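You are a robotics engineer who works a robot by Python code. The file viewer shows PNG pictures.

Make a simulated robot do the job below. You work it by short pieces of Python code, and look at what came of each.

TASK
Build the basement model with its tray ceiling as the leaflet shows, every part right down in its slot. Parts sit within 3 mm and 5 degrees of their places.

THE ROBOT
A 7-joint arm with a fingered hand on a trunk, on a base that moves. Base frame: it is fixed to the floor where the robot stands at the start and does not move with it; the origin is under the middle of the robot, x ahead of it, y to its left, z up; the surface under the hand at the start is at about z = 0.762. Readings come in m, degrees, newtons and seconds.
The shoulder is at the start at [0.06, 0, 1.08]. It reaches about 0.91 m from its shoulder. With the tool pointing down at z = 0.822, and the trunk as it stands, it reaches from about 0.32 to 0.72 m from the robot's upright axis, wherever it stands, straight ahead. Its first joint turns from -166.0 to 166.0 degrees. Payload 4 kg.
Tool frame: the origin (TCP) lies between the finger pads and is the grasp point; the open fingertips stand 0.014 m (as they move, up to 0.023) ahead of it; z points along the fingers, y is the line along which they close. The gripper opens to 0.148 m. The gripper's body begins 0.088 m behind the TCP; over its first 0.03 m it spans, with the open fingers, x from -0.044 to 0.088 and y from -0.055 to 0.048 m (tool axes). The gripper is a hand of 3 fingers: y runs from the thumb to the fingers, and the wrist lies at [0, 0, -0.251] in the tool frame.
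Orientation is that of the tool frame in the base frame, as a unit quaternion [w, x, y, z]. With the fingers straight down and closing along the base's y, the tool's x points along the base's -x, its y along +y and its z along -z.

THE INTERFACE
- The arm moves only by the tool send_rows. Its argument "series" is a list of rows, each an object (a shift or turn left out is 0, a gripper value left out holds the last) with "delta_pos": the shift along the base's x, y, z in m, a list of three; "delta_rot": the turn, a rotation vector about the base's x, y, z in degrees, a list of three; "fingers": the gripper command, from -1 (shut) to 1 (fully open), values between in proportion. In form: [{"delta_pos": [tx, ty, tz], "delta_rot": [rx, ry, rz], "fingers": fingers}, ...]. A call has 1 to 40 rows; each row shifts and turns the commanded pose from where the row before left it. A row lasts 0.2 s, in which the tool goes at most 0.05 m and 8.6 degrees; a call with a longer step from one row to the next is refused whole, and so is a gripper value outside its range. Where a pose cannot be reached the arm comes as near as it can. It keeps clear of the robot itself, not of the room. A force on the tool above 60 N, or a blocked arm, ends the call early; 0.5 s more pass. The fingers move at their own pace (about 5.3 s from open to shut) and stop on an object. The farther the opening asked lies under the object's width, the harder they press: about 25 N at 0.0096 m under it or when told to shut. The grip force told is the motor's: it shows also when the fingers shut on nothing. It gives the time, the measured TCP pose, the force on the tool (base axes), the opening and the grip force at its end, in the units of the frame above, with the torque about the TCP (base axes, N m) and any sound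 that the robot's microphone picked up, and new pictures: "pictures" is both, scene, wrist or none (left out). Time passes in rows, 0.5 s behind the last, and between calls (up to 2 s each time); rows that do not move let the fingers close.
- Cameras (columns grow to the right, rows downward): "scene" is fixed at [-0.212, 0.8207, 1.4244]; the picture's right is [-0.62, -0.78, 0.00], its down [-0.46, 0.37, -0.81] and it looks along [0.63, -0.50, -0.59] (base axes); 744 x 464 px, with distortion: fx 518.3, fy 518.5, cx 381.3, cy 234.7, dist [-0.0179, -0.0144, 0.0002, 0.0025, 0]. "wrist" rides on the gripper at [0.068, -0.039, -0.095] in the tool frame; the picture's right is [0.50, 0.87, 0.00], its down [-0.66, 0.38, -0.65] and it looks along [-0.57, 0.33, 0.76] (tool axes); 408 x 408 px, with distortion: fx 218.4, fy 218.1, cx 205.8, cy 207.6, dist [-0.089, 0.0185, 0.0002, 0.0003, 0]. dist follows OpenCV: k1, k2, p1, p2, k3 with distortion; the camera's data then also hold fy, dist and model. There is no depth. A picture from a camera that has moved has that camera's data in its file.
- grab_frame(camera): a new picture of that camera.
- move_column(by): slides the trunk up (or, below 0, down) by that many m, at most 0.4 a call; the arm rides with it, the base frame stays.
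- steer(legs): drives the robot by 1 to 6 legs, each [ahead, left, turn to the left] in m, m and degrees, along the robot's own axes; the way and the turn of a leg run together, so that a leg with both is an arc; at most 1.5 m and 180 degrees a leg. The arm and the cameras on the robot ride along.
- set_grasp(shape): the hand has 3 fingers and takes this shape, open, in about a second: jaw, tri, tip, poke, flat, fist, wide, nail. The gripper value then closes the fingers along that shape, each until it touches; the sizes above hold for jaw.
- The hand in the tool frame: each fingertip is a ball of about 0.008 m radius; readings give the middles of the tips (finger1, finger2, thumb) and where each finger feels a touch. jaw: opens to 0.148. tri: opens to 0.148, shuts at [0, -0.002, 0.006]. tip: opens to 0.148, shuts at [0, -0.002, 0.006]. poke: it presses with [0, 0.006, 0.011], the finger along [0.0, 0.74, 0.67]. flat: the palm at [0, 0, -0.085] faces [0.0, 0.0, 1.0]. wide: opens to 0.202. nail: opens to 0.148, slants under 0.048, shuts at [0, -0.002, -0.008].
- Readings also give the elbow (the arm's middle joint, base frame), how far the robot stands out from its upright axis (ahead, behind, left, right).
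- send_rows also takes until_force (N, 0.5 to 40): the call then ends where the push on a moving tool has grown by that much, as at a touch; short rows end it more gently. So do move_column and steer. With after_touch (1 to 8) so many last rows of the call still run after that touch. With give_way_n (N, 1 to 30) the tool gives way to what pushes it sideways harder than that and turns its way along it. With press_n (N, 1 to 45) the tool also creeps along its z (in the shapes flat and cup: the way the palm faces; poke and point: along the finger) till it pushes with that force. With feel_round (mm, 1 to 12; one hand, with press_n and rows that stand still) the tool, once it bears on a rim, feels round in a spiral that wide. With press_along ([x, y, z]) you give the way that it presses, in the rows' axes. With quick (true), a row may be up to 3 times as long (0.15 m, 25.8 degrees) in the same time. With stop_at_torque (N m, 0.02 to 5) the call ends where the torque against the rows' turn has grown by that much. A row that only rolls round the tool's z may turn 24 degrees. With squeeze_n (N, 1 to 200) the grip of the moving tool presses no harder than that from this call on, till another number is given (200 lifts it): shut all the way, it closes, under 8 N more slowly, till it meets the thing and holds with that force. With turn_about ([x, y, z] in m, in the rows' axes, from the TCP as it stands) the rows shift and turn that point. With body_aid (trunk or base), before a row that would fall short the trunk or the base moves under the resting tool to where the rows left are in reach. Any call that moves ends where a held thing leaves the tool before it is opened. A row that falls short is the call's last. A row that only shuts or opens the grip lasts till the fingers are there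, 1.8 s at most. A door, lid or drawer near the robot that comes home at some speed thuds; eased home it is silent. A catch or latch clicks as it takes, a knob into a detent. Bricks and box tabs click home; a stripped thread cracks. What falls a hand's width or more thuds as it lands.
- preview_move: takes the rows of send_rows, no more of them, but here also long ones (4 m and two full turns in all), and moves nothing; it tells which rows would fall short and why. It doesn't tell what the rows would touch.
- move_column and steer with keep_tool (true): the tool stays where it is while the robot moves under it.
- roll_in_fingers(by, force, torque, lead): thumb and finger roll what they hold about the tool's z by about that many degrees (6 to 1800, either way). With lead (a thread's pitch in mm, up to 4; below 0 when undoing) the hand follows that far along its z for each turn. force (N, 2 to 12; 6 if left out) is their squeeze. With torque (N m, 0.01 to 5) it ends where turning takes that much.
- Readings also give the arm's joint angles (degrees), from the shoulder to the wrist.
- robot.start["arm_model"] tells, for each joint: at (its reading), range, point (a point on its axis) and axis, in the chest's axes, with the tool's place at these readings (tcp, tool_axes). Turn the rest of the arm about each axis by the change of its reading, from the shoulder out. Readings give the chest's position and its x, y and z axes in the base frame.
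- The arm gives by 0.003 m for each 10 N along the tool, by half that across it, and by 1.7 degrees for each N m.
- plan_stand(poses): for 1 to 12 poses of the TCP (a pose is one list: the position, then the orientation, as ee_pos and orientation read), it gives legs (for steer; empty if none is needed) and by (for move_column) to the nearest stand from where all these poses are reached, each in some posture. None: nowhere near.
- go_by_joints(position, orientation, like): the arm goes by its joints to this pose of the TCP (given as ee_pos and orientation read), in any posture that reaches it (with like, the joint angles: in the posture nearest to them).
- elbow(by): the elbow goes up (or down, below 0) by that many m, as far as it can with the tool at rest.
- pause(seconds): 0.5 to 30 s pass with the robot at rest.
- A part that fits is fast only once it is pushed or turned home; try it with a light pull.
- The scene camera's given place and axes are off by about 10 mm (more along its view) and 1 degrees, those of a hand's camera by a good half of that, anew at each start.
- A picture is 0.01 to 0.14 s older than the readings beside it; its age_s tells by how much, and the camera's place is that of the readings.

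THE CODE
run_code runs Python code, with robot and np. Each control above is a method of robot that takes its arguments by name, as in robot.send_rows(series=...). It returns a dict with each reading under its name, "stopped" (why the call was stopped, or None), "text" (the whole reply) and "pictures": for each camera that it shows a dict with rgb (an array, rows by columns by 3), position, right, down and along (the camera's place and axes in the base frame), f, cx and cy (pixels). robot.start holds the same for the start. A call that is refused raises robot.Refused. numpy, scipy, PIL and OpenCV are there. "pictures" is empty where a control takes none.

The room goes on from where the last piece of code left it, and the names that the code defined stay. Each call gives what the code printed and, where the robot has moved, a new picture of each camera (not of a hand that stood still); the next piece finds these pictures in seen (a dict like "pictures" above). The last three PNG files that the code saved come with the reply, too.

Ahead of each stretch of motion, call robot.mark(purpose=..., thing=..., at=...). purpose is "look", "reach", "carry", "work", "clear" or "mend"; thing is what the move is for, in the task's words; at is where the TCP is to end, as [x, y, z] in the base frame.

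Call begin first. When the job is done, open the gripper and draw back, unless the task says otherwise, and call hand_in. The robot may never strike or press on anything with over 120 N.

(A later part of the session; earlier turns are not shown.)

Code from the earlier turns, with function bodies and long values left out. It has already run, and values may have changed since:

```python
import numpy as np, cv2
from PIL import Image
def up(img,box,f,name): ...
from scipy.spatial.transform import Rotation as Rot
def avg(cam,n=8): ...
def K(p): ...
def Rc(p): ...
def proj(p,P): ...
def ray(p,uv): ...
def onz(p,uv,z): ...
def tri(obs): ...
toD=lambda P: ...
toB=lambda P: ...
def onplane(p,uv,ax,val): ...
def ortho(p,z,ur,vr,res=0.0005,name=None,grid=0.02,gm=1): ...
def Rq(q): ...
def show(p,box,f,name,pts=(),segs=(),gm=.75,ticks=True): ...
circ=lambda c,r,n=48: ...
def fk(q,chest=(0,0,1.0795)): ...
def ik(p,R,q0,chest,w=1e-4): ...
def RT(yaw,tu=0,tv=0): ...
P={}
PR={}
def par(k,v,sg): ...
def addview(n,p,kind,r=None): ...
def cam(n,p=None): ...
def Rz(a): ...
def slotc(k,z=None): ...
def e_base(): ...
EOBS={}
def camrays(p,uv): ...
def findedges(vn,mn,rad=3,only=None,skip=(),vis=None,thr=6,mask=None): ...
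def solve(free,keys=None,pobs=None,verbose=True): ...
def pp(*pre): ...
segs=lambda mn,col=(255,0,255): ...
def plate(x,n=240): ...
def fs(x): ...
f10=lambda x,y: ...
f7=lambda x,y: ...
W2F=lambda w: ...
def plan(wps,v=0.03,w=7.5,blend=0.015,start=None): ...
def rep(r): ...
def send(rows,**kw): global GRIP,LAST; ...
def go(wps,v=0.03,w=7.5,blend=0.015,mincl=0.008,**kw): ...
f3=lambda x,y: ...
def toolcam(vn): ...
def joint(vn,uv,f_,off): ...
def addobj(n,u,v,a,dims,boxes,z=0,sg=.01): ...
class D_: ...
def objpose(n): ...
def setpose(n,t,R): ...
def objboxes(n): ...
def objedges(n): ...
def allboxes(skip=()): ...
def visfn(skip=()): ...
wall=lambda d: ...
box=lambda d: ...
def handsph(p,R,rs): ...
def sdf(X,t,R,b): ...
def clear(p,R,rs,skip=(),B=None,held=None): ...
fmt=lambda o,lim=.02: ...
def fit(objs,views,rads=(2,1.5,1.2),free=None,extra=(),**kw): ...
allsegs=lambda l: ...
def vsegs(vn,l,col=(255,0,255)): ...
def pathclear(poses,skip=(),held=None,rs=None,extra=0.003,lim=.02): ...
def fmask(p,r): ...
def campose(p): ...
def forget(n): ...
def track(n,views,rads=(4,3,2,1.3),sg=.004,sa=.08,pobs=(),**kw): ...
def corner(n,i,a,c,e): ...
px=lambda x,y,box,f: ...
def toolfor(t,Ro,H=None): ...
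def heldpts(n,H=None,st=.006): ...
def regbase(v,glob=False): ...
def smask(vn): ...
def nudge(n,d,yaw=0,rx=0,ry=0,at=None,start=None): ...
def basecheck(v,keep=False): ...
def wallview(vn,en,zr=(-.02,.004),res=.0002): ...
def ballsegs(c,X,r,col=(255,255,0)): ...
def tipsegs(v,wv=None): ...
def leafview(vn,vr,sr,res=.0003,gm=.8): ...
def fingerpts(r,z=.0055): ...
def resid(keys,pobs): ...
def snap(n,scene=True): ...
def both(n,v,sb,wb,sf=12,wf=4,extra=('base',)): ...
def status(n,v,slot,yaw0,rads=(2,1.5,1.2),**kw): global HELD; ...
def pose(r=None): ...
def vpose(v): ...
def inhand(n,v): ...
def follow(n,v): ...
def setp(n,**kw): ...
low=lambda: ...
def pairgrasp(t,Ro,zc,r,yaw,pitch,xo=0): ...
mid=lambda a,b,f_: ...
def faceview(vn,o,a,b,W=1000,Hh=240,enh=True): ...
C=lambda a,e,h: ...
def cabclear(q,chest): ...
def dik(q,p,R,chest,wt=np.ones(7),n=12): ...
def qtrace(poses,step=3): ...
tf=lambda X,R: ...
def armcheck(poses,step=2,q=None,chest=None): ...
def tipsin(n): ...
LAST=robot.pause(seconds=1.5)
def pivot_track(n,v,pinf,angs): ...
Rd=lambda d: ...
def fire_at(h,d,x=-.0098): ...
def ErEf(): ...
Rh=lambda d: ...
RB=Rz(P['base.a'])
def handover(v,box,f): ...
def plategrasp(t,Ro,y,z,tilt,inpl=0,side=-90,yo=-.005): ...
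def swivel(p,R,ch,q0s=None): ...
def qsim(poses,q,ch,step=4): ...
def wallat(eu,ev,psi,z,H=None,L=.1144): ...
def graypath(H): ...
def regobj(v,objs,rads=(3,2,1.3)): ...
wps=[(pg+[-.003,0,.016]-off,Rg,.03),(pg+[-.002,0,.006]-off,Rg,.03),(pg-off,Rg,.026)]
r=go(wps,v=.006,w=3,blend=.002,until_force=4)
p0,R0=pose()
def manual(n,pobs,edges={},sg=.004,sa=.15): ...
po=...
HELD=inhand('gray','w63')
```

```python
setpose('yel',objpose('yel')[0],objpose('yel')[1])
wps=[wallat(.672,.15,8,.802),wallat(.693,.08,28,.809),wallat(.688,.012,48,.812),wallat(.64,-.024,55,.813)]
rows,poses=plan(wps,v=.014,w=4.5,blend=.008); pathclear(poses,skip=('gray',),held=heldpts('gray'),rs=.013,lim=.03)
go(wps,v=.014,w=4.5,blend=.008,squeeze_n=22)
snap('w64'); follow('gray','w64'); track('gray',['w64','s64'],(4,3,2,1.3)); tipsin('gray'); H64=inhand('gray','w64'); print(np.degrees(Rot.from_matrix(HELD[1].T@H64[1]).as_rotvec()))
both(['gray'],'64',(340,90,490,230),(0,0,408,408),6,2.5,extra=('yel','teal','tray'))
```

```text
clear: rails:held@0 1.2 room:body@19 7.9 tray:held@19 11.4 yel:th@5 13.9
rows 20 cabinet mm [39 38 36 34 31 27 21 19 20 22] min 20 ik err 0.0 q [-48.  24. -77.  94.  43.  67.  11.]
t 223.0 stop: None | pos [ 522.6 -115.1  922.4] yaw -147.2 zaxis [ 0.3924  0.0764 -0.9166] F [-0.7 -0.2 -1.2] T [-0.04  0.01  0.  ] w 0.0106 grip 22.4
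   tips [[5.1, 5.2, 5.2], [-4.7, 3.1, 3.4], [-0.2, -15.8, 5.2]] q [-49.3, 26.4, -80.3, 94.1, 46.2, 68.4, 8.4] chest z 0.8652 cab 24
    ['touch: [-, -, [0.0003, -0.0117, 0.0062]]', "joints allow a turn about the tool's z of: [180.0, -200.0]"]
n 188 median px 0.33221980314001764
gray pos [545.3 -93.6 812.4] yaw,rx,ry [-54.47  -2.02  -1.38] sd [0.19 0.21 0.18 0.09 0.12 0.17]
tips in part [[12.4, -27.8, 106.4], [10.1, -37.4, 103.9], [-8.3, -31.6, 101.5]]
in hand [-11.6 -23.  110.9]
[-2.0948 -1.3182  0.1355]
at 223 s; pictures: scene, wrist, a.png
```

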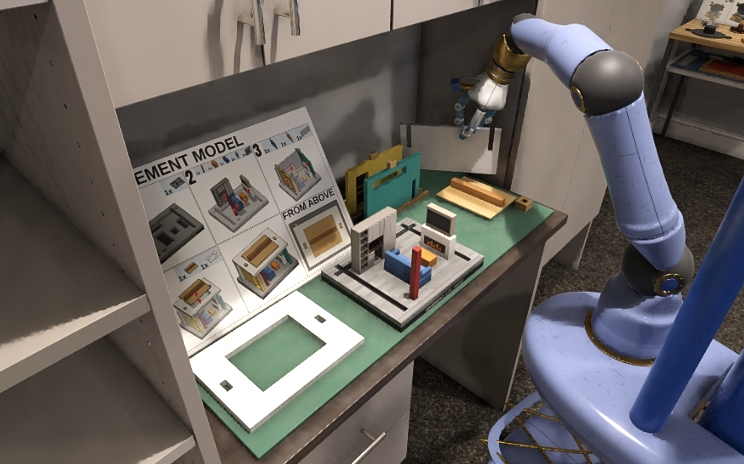

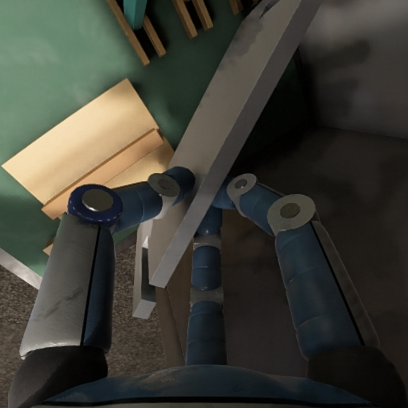

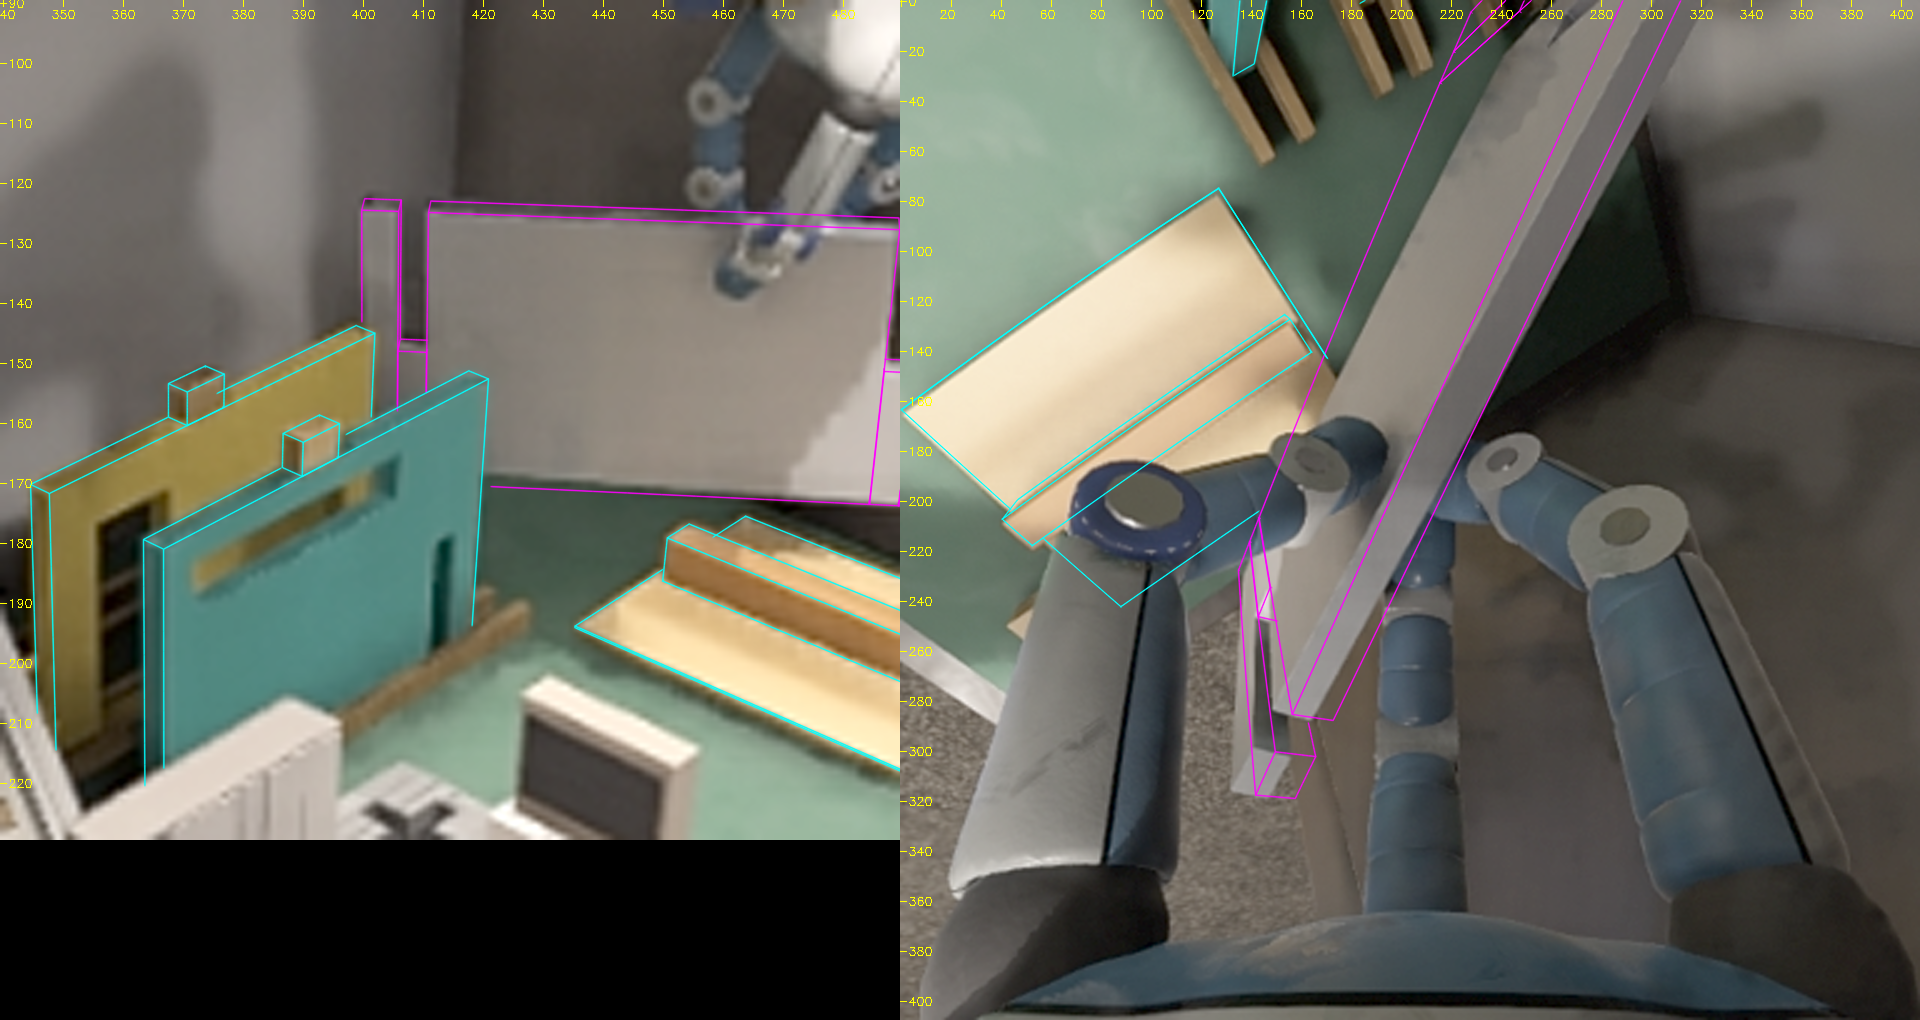

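```python
regobj('w64',['tray','teal'])
po=[('w64',corner('gray',0,0,0,1),(149,283.5),.7),('w64',corner('gray',0,1,0,1),(165.5,286),.7),('w64',corner('gray',2,0,0,1),(132,316),.7),('w64',corner('gray',2,1,0,1),(148,318),.7),('s64',corner('gray',1,0,1,1),(400,124.3),.7)]
manual('gray',po,{'w64':{'0.z0x0':[(175,152),(241,27)],'0.z1x1':[(321,1),(235,160)]},'s64':{'0.z0x0':[(425,168.5),(480,173)]}},sg=.01)
track('gray',['w64','s64'],(3,2,1.5,1.2)); tipsin('gray'); H64=inhand('gray','w64'); print(np.degrees(Rot.from_matrix(HELD[1].T@H64[1]).as_rotvec())); HELD=H64
both(['gray'],'64',(385,105,515,200),(100,0,408,340),7,3,extra=())
```

```text
w64.tx 0.5±0.3; w64.rx 2.5±1.2; w64.ty -1.1±0.3; w64.ry 0.4±1.1; w64.tz -0.9±0.3; w64.rz 0.8±1.0
n 16 median px 0.27357571644504713
gray [ 550.6 -103.4  810.9] [-58.07  -2.42  -6.19]
n 265 median px 0.20204495823421156
gray pos [ 550.3 -102.3  811.3] yaw,rx,ry [-58.13  -2.15  -5.8 ] sd [0.12 0.11 0.14 0.05 0.09 0.08]
tips in part [[12.2, -27.1, 107.0], [10.3, -36.8, 104.6], [-8.6, -32.2, 103.6]]
in hand [-13.  -13.2 113.2]
[-2.4083 -5.6653 -3.5199]
at 223 s; pictures: a.png
```

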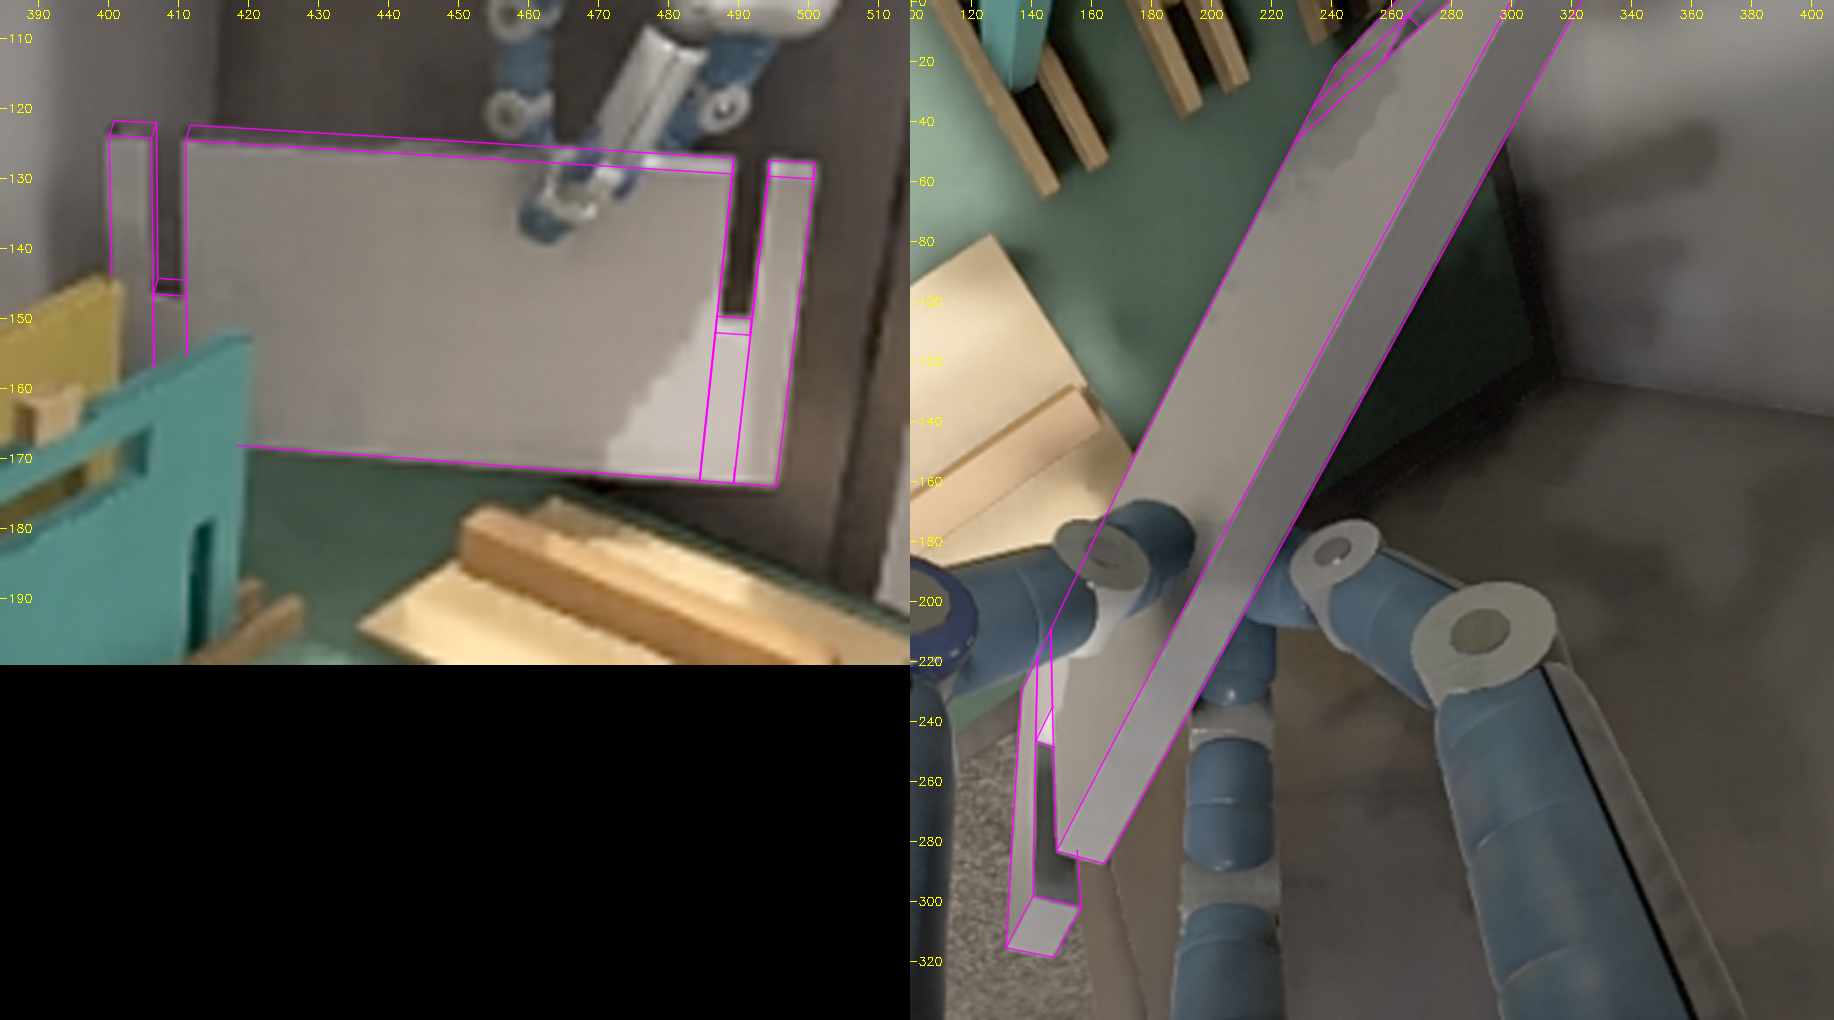

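```python
wps=[wallat(.545,-.026,54,.815),wallat(.515,.03,35,.815),wallat(.503,.16,12,.814),wallat(.494,.28,0,.812),toolfor(slotc('B')+[.014,0,.015],RB)]
rows,poses=plan(wps,v=.015,w=4.5,blend=.008); c_=pathclear(poses,skip=('gray',),held=heldpts('gray'),rs=.013,lim=.03); qsim(poses,LAST['joint angles'],np.array(LAST['chest position']),4)
```

```text
clear: room:body@3 -1.1 tray:held@2 10.1 plate:held@32 15.0 teal:held@8 18.8 fire:held@32 19.0 rails:held@1 23.0 hold:held@6 25.8 leaf:held@24 26.6 yel:held@2 28.0
3 [-57.  19. -87. 101.  42.  69.   6.] 0.0 elbow [0.13 0.06 1.18] wrist [ 0.382 -0.151  1.153] cab 36
7 [-68.  13. -98. 106.  37.  71.   1.] 0.0 elbow [0.09 0.04 1.2 ] wrist [ 0.344 -0.169  1.153] cab 58
11 [-53.  13. -81. 101.  38.  77. -12.] 0.0 elbow [0.11 0.03 1.19] wrist [ 0.371 -0.166  1.153] cab 42
15 [-51.  17. -73.  97.  41.  81. -17.] 0.0 elbow [0.13 0.04 1.18] wrist [ 0.409 -0.125  1.153] cab 26
19 [-50.  21. -67.  92.  44.  85. -21.] 0.0 elbow [0.15 0.06 1.17] wrist [ 0.447 -0.078  1.152] cab 19
23 [-53.  24. -64.  89.  46.  85. -19.] 0.0 elbow [0.16 0.08 1.17] wrist [ 0.468 -0.023  1.151] cab 17
27 [-55.  27. -61.  84.  48.  86. -18.] 0.0 elbow [0.17 0.1  1.16] wrist [0.487 0.033 1.15 ] cab 18
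31 [-61.  27. -60.  84.  48.  83. -12.] 0.0 elbow [0.16 0.11 1.16] wrist [0.481 0.087 1.148] cab 20
32 [-62.  27. -60.  84.  48.  83. -11.] 0.0 elbow [0.16 0.11 1.16] wrist [0.48  0.093 1.148] cab 21
min cab 17
at 223 s; pictures: none, as the robot has not moved
```

```python
def wallat(eu,ev,psi,z,lean=0,H=None,L=.1144):
    Rw=Rz(np.radians(-psi))@Rot.from_euler('y',-lean,degrees=True).as_matrix(); return toolfor(np.array([eu,ev,z])-Rw@[0,L,0],Rw,H)
wps=[wallat(.548,-.034,55,.816,8),wallat(.518,.025,35,.816,8),wallat(.508,.16,12,.814,6),wallat(.497,.28,0,.812,3),toolfor(slotc('B')+[.014,0,.015],RB)]
rows,poses=plan(wps,v=.015,w=4.5,blend=.008); c_=pathclear(poses,skip=('gray',),held=heldpts('gray'),rs=.013,lim=.03); assert c_>.009
go(wps,v=.015,w=4.5,blend=.008)
H0=HELD; status('gray','65','B',0,rads=(5,4,3,2,1.3)); tipsin('gray'); print(np.degrees(Rot.from_matrix(H0[1].T@HELD[1]).as_rotvec()))
both(['gray'],'65',(305,150,435,290),(0,0,408,408),7,2.4)
```

```text
clear: room:body@0 7.1 tray:held@2 10.3 plate:held@33 15.0 teal:held@9 18.8 fire:held@33 19.0 rails:held@1 23.3 leaf:held@25 23.3 hold:held@7 26.1 yel:held@2 27.7
Traceback (most recent call last):
  File "code143", line 5, in <module>
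    rows,poses=plan(wps,v=.015,w=4.5,blend=.008); c_=pathclear(poses,skip=('gray',),held=heldpts('gray'),rs=.013,lim=.03); assert c_>.009
                                                                                                                                  ^^^^^^^
AssertionError
at 223 s; pictures: none, as the robot has not moved
```

```python
go(wps,v=.015,w=4.5,blend=.008)
H0=HELD; status('gray','65','B',0,rads=(5,4,3,2,1.3)); tipsin('gray'); print(np.degrees(Rot.from_matrix(H0[1].T@HELD[1]).as_rotvec()))
both(['gray'],'65',(305,150,435,290),(0,0,408,408),7,2.4)
```

```text
rows 34 cabinet mm [25 33 52 69 75 70 63 53 40 31 27 24 21 20 19 19 20] min 19 ik err 0.0 q [-156.  -30. -115.   84.   -7.   69.   27.]
t 230.3 stop: None | pos [491.3 196.3 919.5] yaw -88.8 zaxis [ 0.0455  0.4114 -0.9103] F [-0.1  0.2 -1.7] T [-0.06  0.01 -0.03] w 0.0106 grip 22.2
   tips [[5.1, 5.2, 5.2], [-4.7, 3.1, 3.4], [-0.2, -15.8, 5.2]] q [-155.3, -29.7, -113.8, 83.9, -7.1, 68.8, 26.7] chest z 0.865 cab 20
    ['touch: [-, -, [0.0001, -0.0119, 0.0063]]', "joints allow a turn about the tool's z of: [150.0, -230.0]"]
w65.tx -0.2±0.3; w65.rx 1.1±1.1; w65.ty -0.2±0.3; w65.ry -0.4±1.1; w65.tz -0.4±0.2; w65.rz -0.5±1.1
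n 263 median px 0.3116187109676576
gray pos [483.9 233.8 813.7] yaw,rx,ry [0.62 0.88 0.12] sd [0.11 0.16 0.2  0.04 0.1  0.09]
in hand [ -9.3 -13.9 111.4]
   ERR mm [12.98  4.46 18.81] yaw -0.03 tool [492.2 196.6 919.7]
tips in part [[13.0, -28.8, 104.2], [11.2, -38.6, 101.8], [-7.8, -34.0, 100.8]]
[0.5389 0.0555 0.0372]
at 230 s; pictures: scene, wrist, a.png
```

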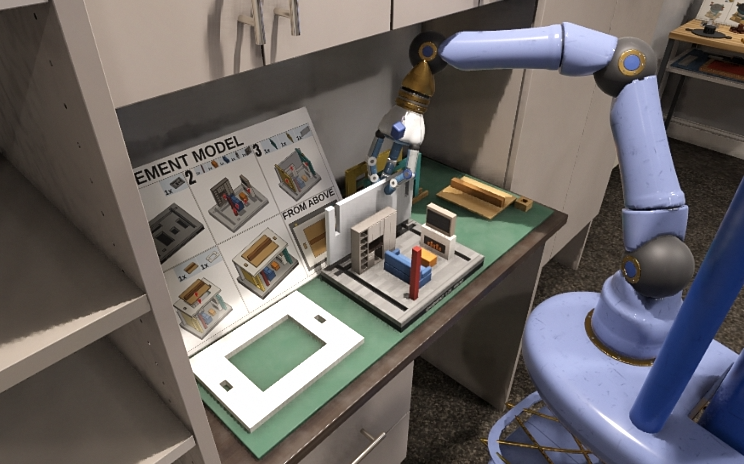

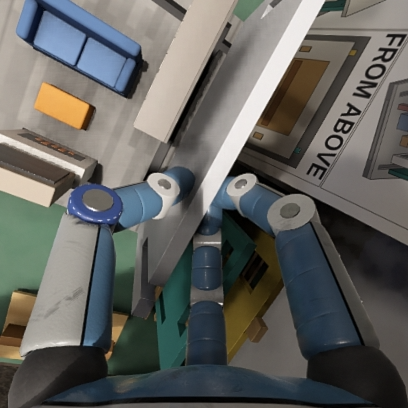

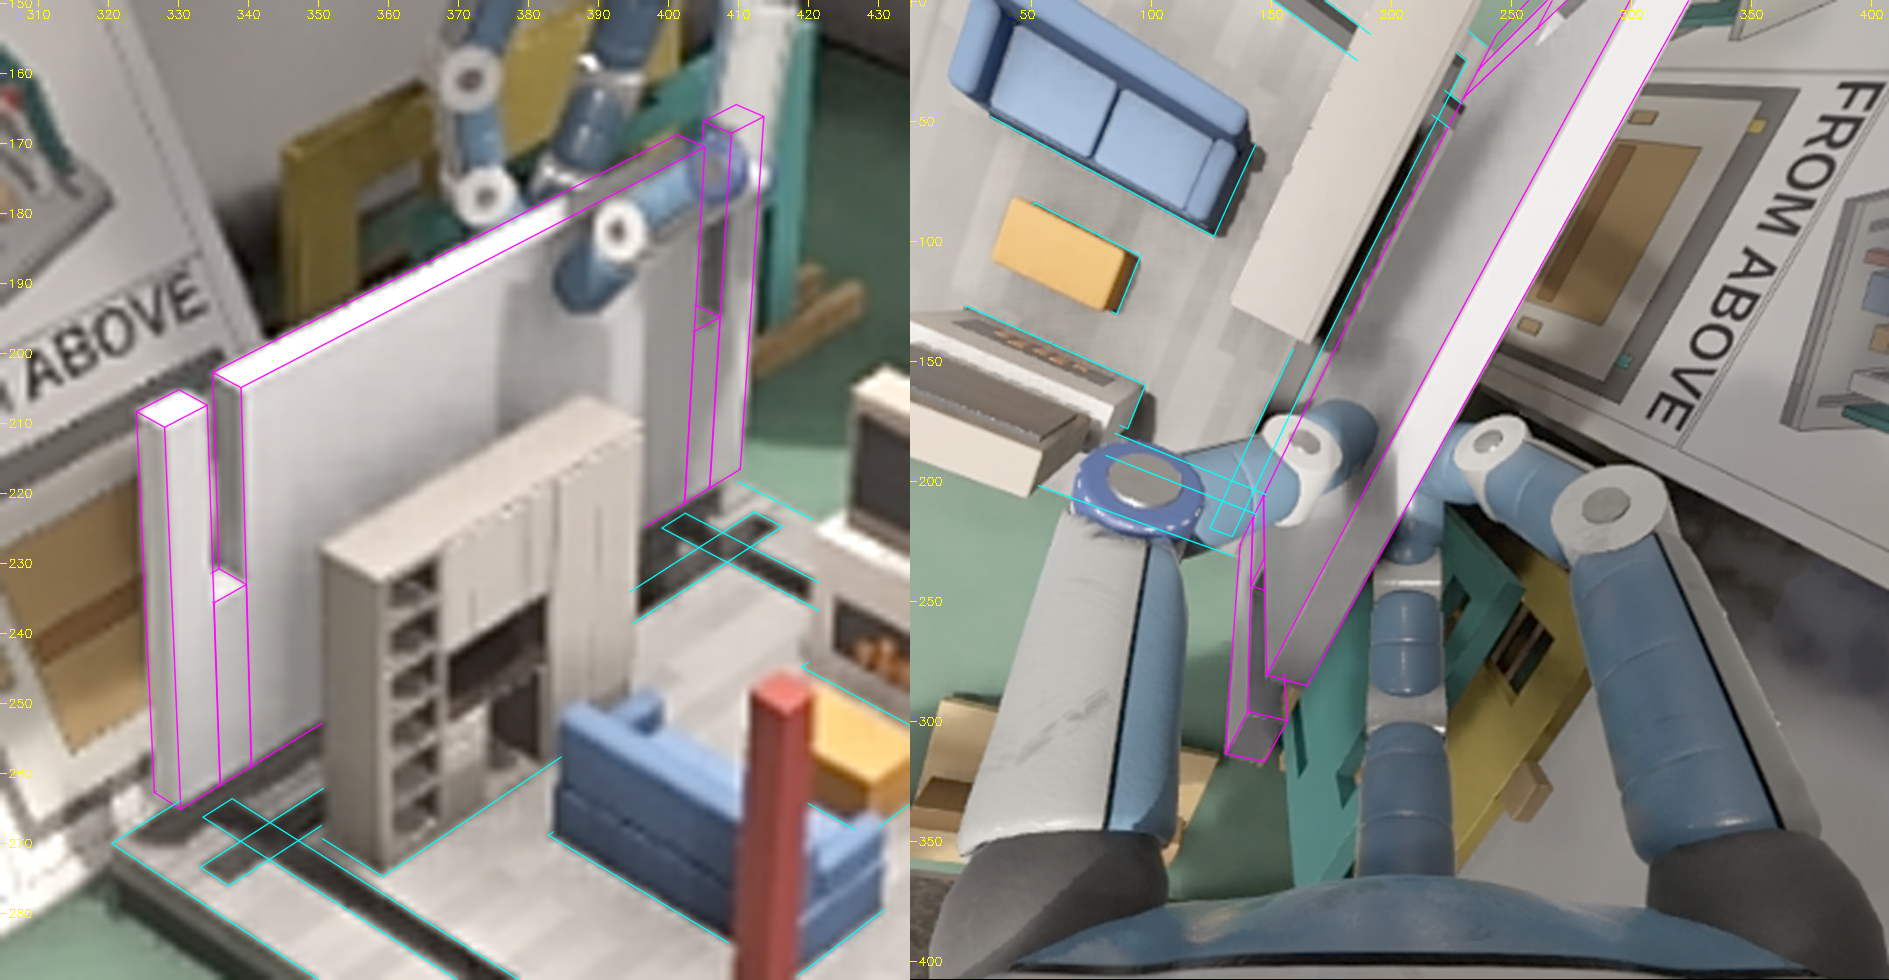

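```python
pp('gray')
def fitdims(n,views,dims,rads=(2,1.5,1.2),**kw):
    forget(n); ks=[n+'.'+k for k in ('u','v','z','a','rx','ry')]
    for k in ks: PR[k]=(P[k],.004 if k[-1] in 'uvz' else .05)
    for k,s_ in dims.items(): PR[n+'.'+k]=(P[n+'.'+k],s_)
    fit([n],views,rads,**kw); pp(n); forget(n)
```

```text
gray.u 483.9±0.1; gray.v 233.8±0.2; gray.a 10.7±0.7; gray.z 42.2±0.2; gray.rx 15.4±1.7; gray.ry 2.1±1.5; gray.t 10.2±0.2; gray.l 228.8±0.3; gray.h 118.9±0.5; gray.n 94.4±0.1; gray.nw 11.5±0.2; gray.nh 59.2±0.7
at 230 s; pictures: none, as the robot has not moved
```

```python
P['gray.t']=.010; P['gray.l']=.2292; P['gray.h']=.118; P['gray.n']=.0947
fitdims('gray',['w65','s65'],dict(t=.0003,l=.0005,h=.001,n=.0002,nw=.0005,nh=.001),(3,2,1.5,1.2))
HELD=inhand('gray','w65'); tipsin('gray'); print((objpose('gray')[0]-slotc('B'))*1000)
both(['gray'],'65',(315,155,425,280),(110,0,340,330),8,3)
for v in ('w65','s65'):
    findedges(v,'gray',1.3,vis=visfn()); r=resid([(v,'gray')],[]); print(v,len(r),np.median(abs(r)))
forget('gray')
```

```text
n 274 median px 0.25073145316552636
gray.u 484.1±0.1; gray.v 233.5±0.2; gray.a 12.7±0.8; gray.z 42.5±0.3; gray.rx 22.7±1.8; gray.ry 5.6±1.8; gray.t 10.3±0.1; gray.l 230.1±0.4; gray.h 117.2±0.4; gray.n 95.2±0.1; gray.nw 11.2±0.2; gray.nh 58.6±0.4
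in hand [ -9.4 -13.7 111. ]
tips in part [[12.4, -27.8, 104.1], [10.5, -37.6, 101.8], [-8.4, -33.0, 100.6]]
[13.1829  4.2044 19.1679]
w65 121 0.5785349908348252
s65 151 0.49953597178026915
at 230 s; pictures: a.png
```

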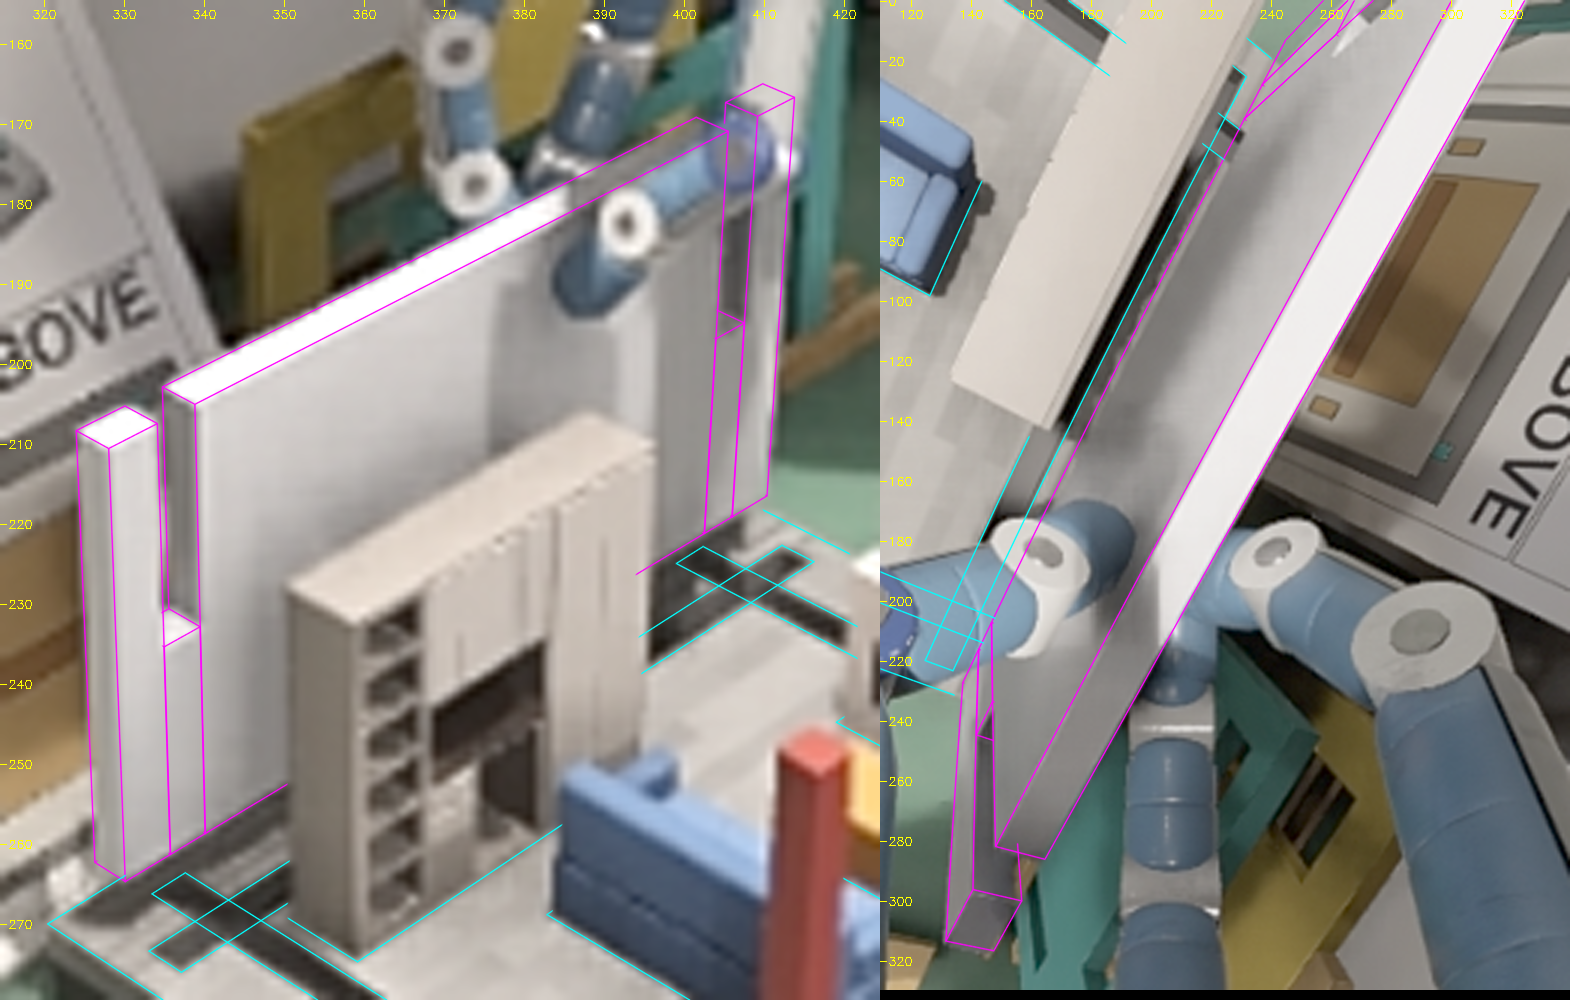

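```python
P['gray.t']=.010; P['gray.l']=.2292; P['gray.h']=.1182; P['gray.n']=.0947; P['gray.nw']=.0113; P['gray.nh']=.059
HELD=H64; follow('gray','w65'); print((objpose('gray')[0]-slotc('B'))*1000)
track('gray',['w65','s65'],(1.5,1.2)); HELD=inhand('gray','w65'); tipsin('gray'); print((objpose('gray')[0]-slotc('B'))*1000)
both(['gray'],'65',(315,155,425,280),(110,0,340,330),8,3)
a=show(cam('s65'),(385,155,425,235),12,None); b=show(cam('w65'),(220,0,300,80),12,None); Image.fromarray(np.hstack([a,b])).save('b.png')
```

```text
[13.9453  1.7876 15.6515]
n 255 median px 0.3158438426562435
gray pos [484.9 232.6 812.9] yaw,rx,ry [ 0.53  0.9  -0.1 ] sd [0.12 0.17 0.2  0.04 0.09 0.09]
in hand [-10.7 -13.  111.7]
tips in part [[12.4, -27.6, 104.9], [10.6, -37.3, 102.5], [-8.3, -32.7, 101.5]]
[14.0057  3.2582 18.0437]
at 230 s; pictures: a.png, b.png
```

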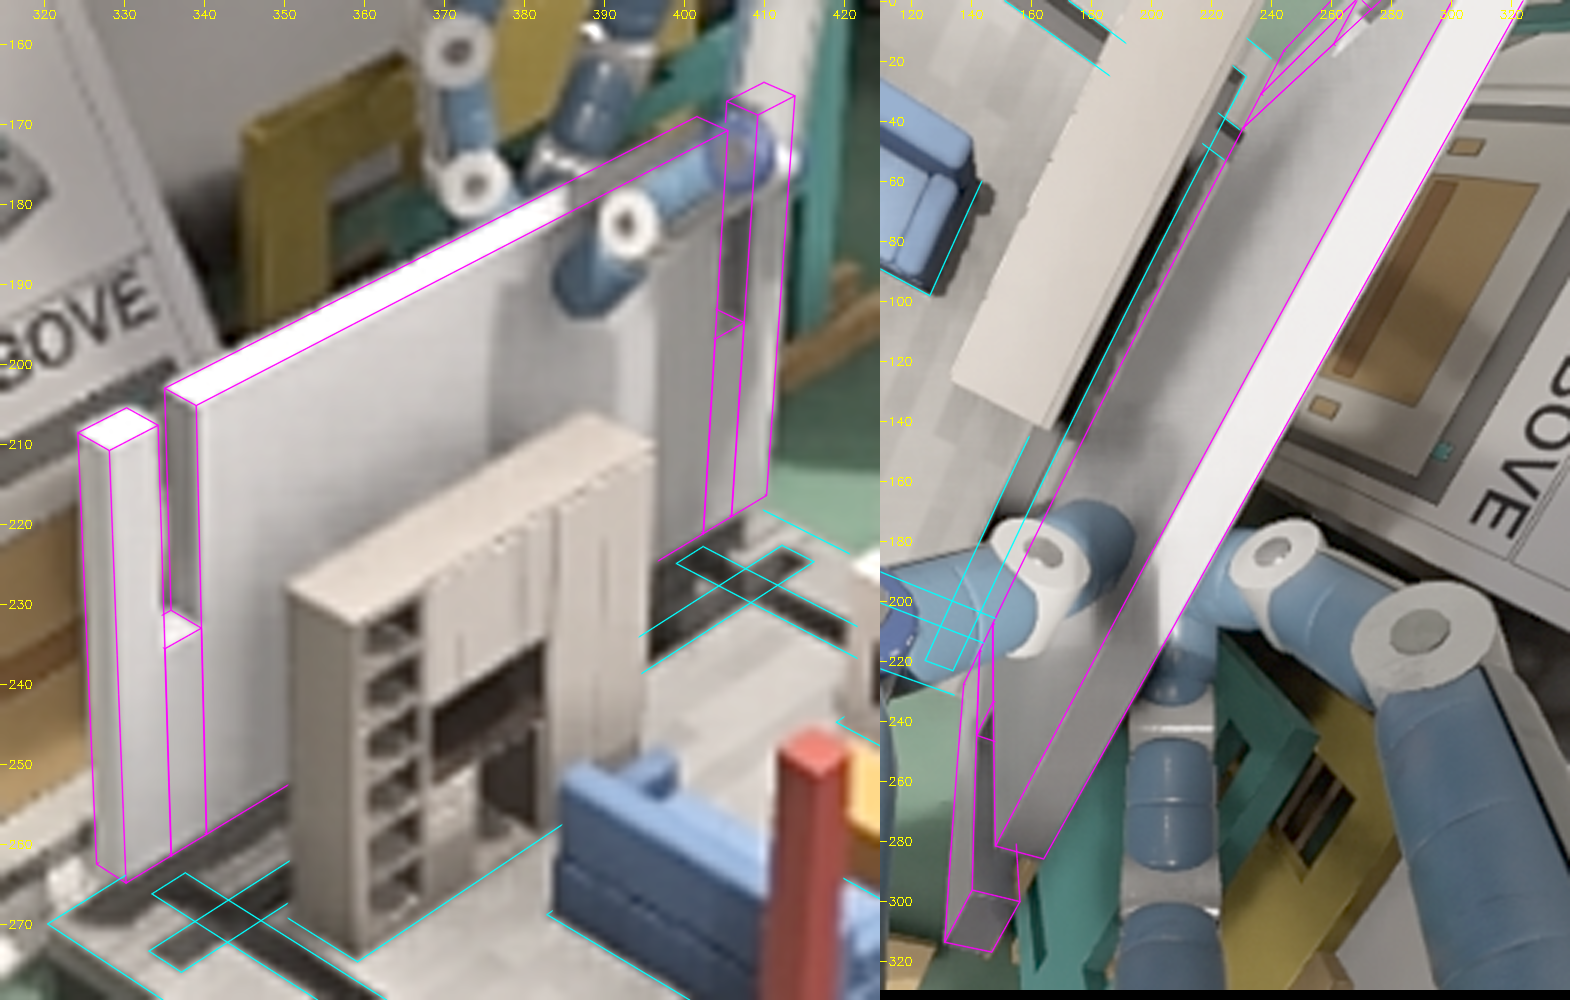

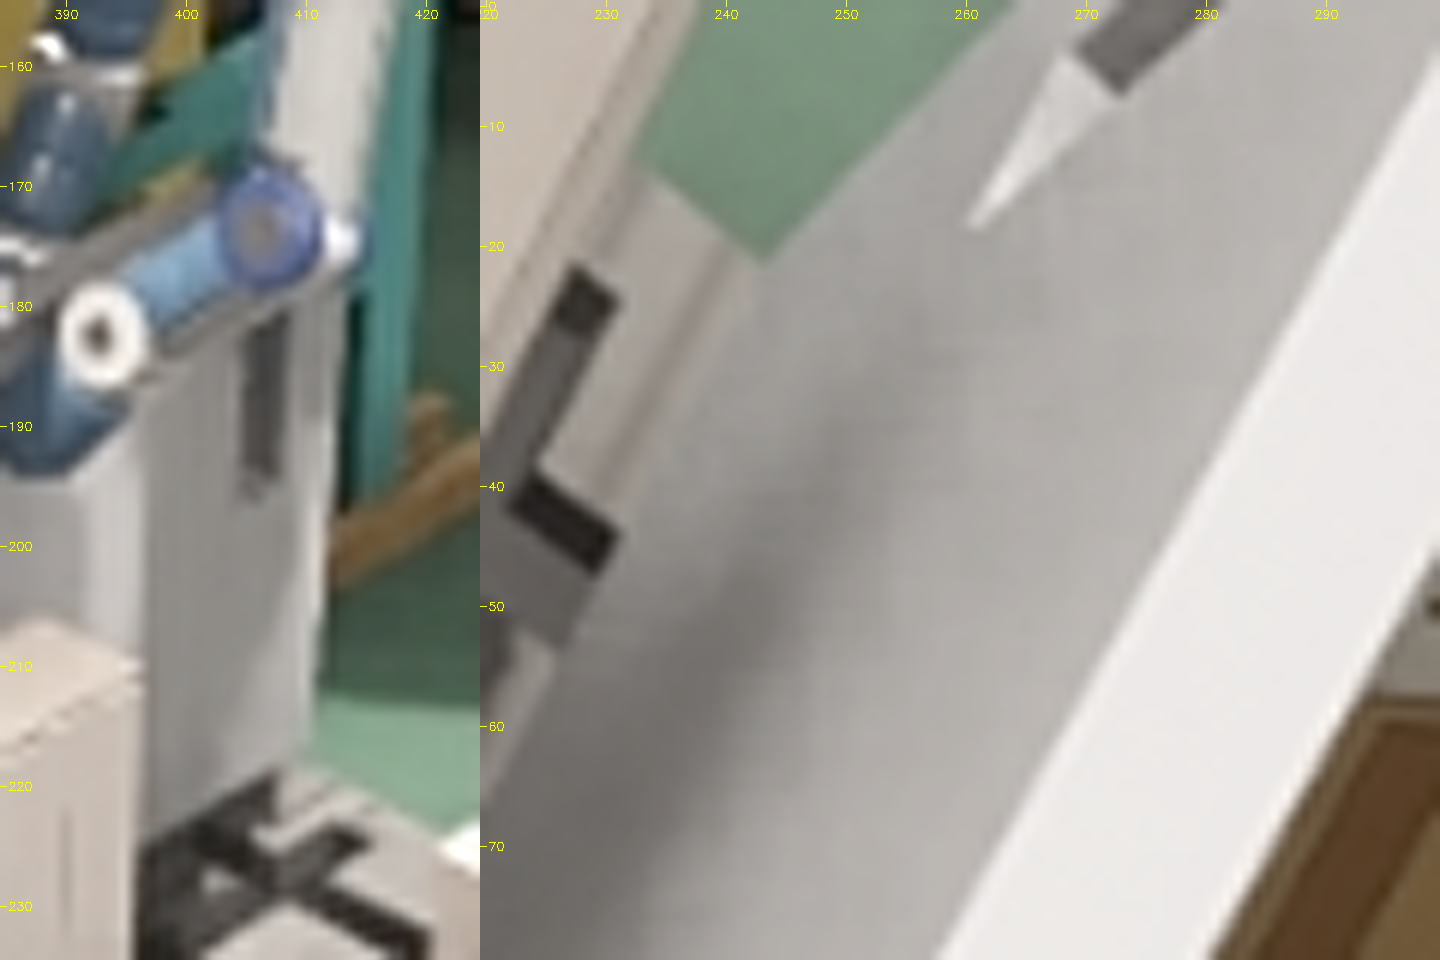

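```python
def trackp(n,views,po,rads=(2,1.5,1.2),free=(),**kw):
    forget(n); ks=[n+'.'+k for k in ('u','v','z','a','rx','ry')]
    for k in ks: PR[k]=(P[k],.004 if k[-1] in 'uvz' else .08)
    for rad in rads:
        vis=visfn()
        for v in views: findedges(v,n,rad,vis=vis,**kw)
        keys=[(v,n) for v in views]
        for v in free:
            findedges(v,'base',1.3,vis=visfn(('plate',))); keys.append((v,'base'))
        solve(ks+list(free),keys,po,verbose=False)
    print({k:round(float(np.median(abs(resid([k],[])))),2) for k in keys},np.round(resid([],po),1))
    for v in free: del EOBS[v,'base']
    forget(n); print(n,'pos',np.round(objpose(n)[0]*1000,1),'yaw,rx,ry',np.round(np.degrees([P[k] for k in ks[3:]]),2))
GSK=['0.x0y','0.x1y','3.x','4.x','1.x0y0','1.x1y0','2.x0y1','2.x1y1']
def gpts(v): return [(v,corner('gray',1,0,1,0),(243,21.5),.3),(v,corner('gray',3,0,0,1),(259.5,19.3),.3),(v,corner('gray',3,0,1,1),(268.3,3.8),.3)]
for views in (['w65'],['w65','s65']):
    HELD=H64; follow('gray','w65'); trackp('gray',views,gpts('w65'),skip=GSK); inhand('gray','w65'); print((objpose('gray')[0]-slotc('B'))*1000); tipsin('gray')
    if len(views)==1: im0=show(cam('s65'),(315,155,425,280),8,None,(),vsegs('s65',['gray']))
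Image.fromarray(np.hstack([im0,show(cam('s65'),(315,155,425,280),8,None,(),vsegs('s65',['gray']))])).save('a.png')
```

```text
{('w65', 'gray'): 0.34} [ -0.6 -10.5  -3.   -0.8  -4.5  -1.1]
gray pos [485.1 230.8 810.5] yaw,rx,ry [0.71 1.8  0.45]
in hand [-13.4 -13.  113.1]
[14.1932  1.4481 15.6543]
tips in part [[11.2, -24.1, 107.8], [9.3, -33.8, 105.5], [-9.6, -29.2, 104.3]]
{('w65', 'gray'): 0.24, ('s65', 'gray'): 0.38} [ 4.3 -3.6  2.8 -0.9  1.  -0.1]
gray pos [486.4 230.9 811.5] yaw,rx,ry [ 0.21  0.71 -0.35]
in hand [-12.9 -11.6 112.3]
[15.4752  1.5383 16.6359]
tips in part [[11.6, -26.1, 106.1], [9.8, -35.8, 103.8], [-9.2, -31.4, 102.9]]
at 230 s; pictures: a.png
```

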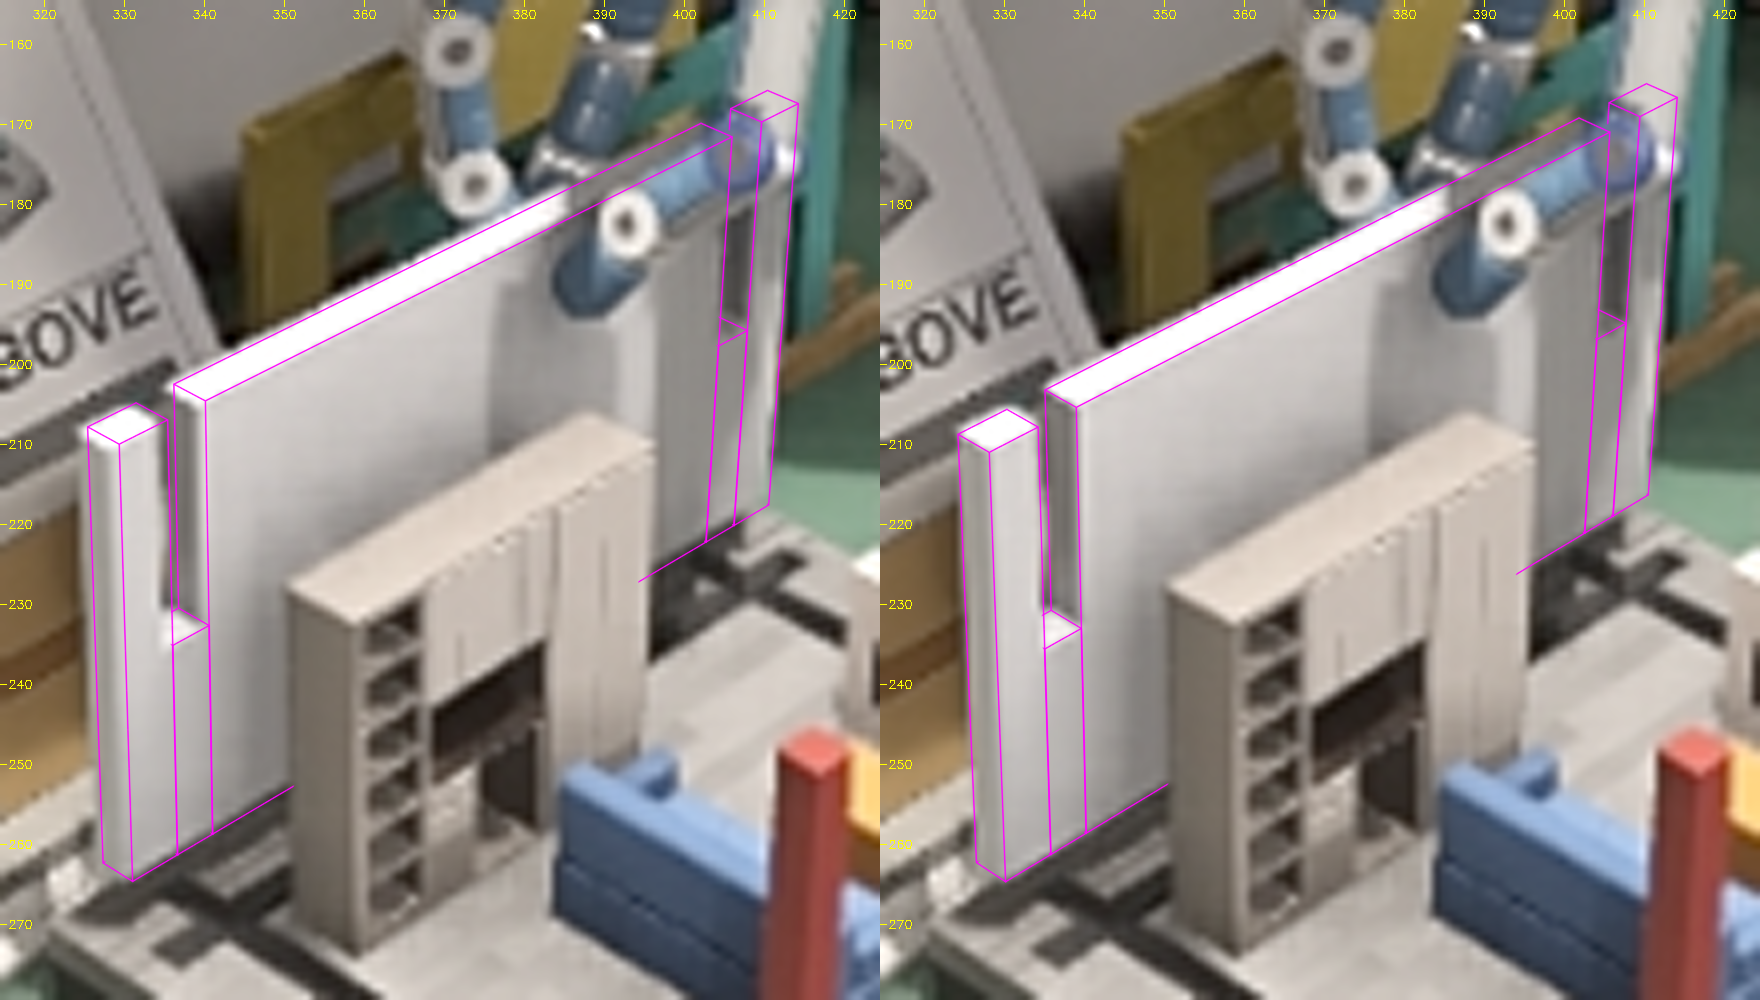

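```python
HELD=inhand('gray','w65')
a=toolfor(slotc('B')+[.0025,0,.006],RB); b=toolfor(slotc('B')+[.0005,0,.003],RB)
rows,poses=plan([a,b],v=.005,blend=.003); pathclear(poses,skip=('gray',),held=heldpts('gray'),rs=.013)
go([a,b],v=.005,blend=.003)
snap('w66'); follow('gray','w66'); regbase('w66'); print((objpose('gray')[0]-slotc('B'))*1000)
GSK2=GSK+['0.z0','1.z0','2.z0','3.z0','4.z0']
trackp('gray',['w66','s66'],gpts('w66'),skip=GSK2); inhand('gray','w66'); print((objpose('gray')[0]-slotc('B'))*1000)
def gview(v):
    ims=[]
    for sg_ in (0,1):
        S=lambda vn:(vsegs(vn,['gray'])+vsegs(vn,['base'],(0,255,255))) if sg_ else ()
        ims.append(np.hstack([show(cam('s'+v),(322,250,362,280),14,None,(),S('s'+v)),show(cam('s'+v),(388,208,428,238),14,None,(),S('s'+v)),show(cam('w'+v),(190,5,270,65),7,None,(),S('w'+v)),show(cam('w'+v),(150,125,210,185),7,None,(),S('w'+v))]))
    Image.fromarray(np.vstack(ims)).save('a.png')
gview('66')
```

```text
in hand [-12.9 -11.6 112.3]
clear: plate:held@5 3.0 fire:held@5 5.6
rows 6 cabinet mm [21 24 29] min 21 ik err 0.0 q [-154.  -28. -113.   88.   -7.   67.   26.]
t 231.9 stop: None | pos [476.6 194.6 905.6] yaw -88.4 zaxis [ 0.0328  0.4014 -0.9153] F [-1.1 -0.  -1.4] T [-0.01  0.02  0.02] w 0.0106 grip 21.8
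   tips [[5.1, 5.2, 5.2], [-4.7, 3.1, 3.4], [-0.2, -15.8, 5.2]] q [-153.2, -28.5, -112.7, 88.3, -6.6, 66.9, 26.4] chest z 0.865 cab 31
    ['touch: [-, -, [-0.0005, -0.012, 0.0062]]', "joints allow a turn about the tool's z of: [150.0, -240.0]"]
w66.tx -0.1±0.3; w66.rx 1.4±1.1; w66.ty -0.6±0.3; w66.ry -0.4±1.1; w66.tz -0.7±0.2; w66.rz 0.3±1.2
[-0.3746 -1.3435  2.6893]
{('w66', 'gray'): 0.23, ('s66', 'gray'): 0.49} [ 3.1  0.2  2.2 -0.3  0.   1.1]
gray pos [471.  228.4 798.4] yaw,rx,ry [ 0.49 -0.65  0.17]
in hand [-12.2 -11.1 111.6]
[ 0.0674 -0.9632  3.5887]
at 232 s; pictures: scene, wrist
```

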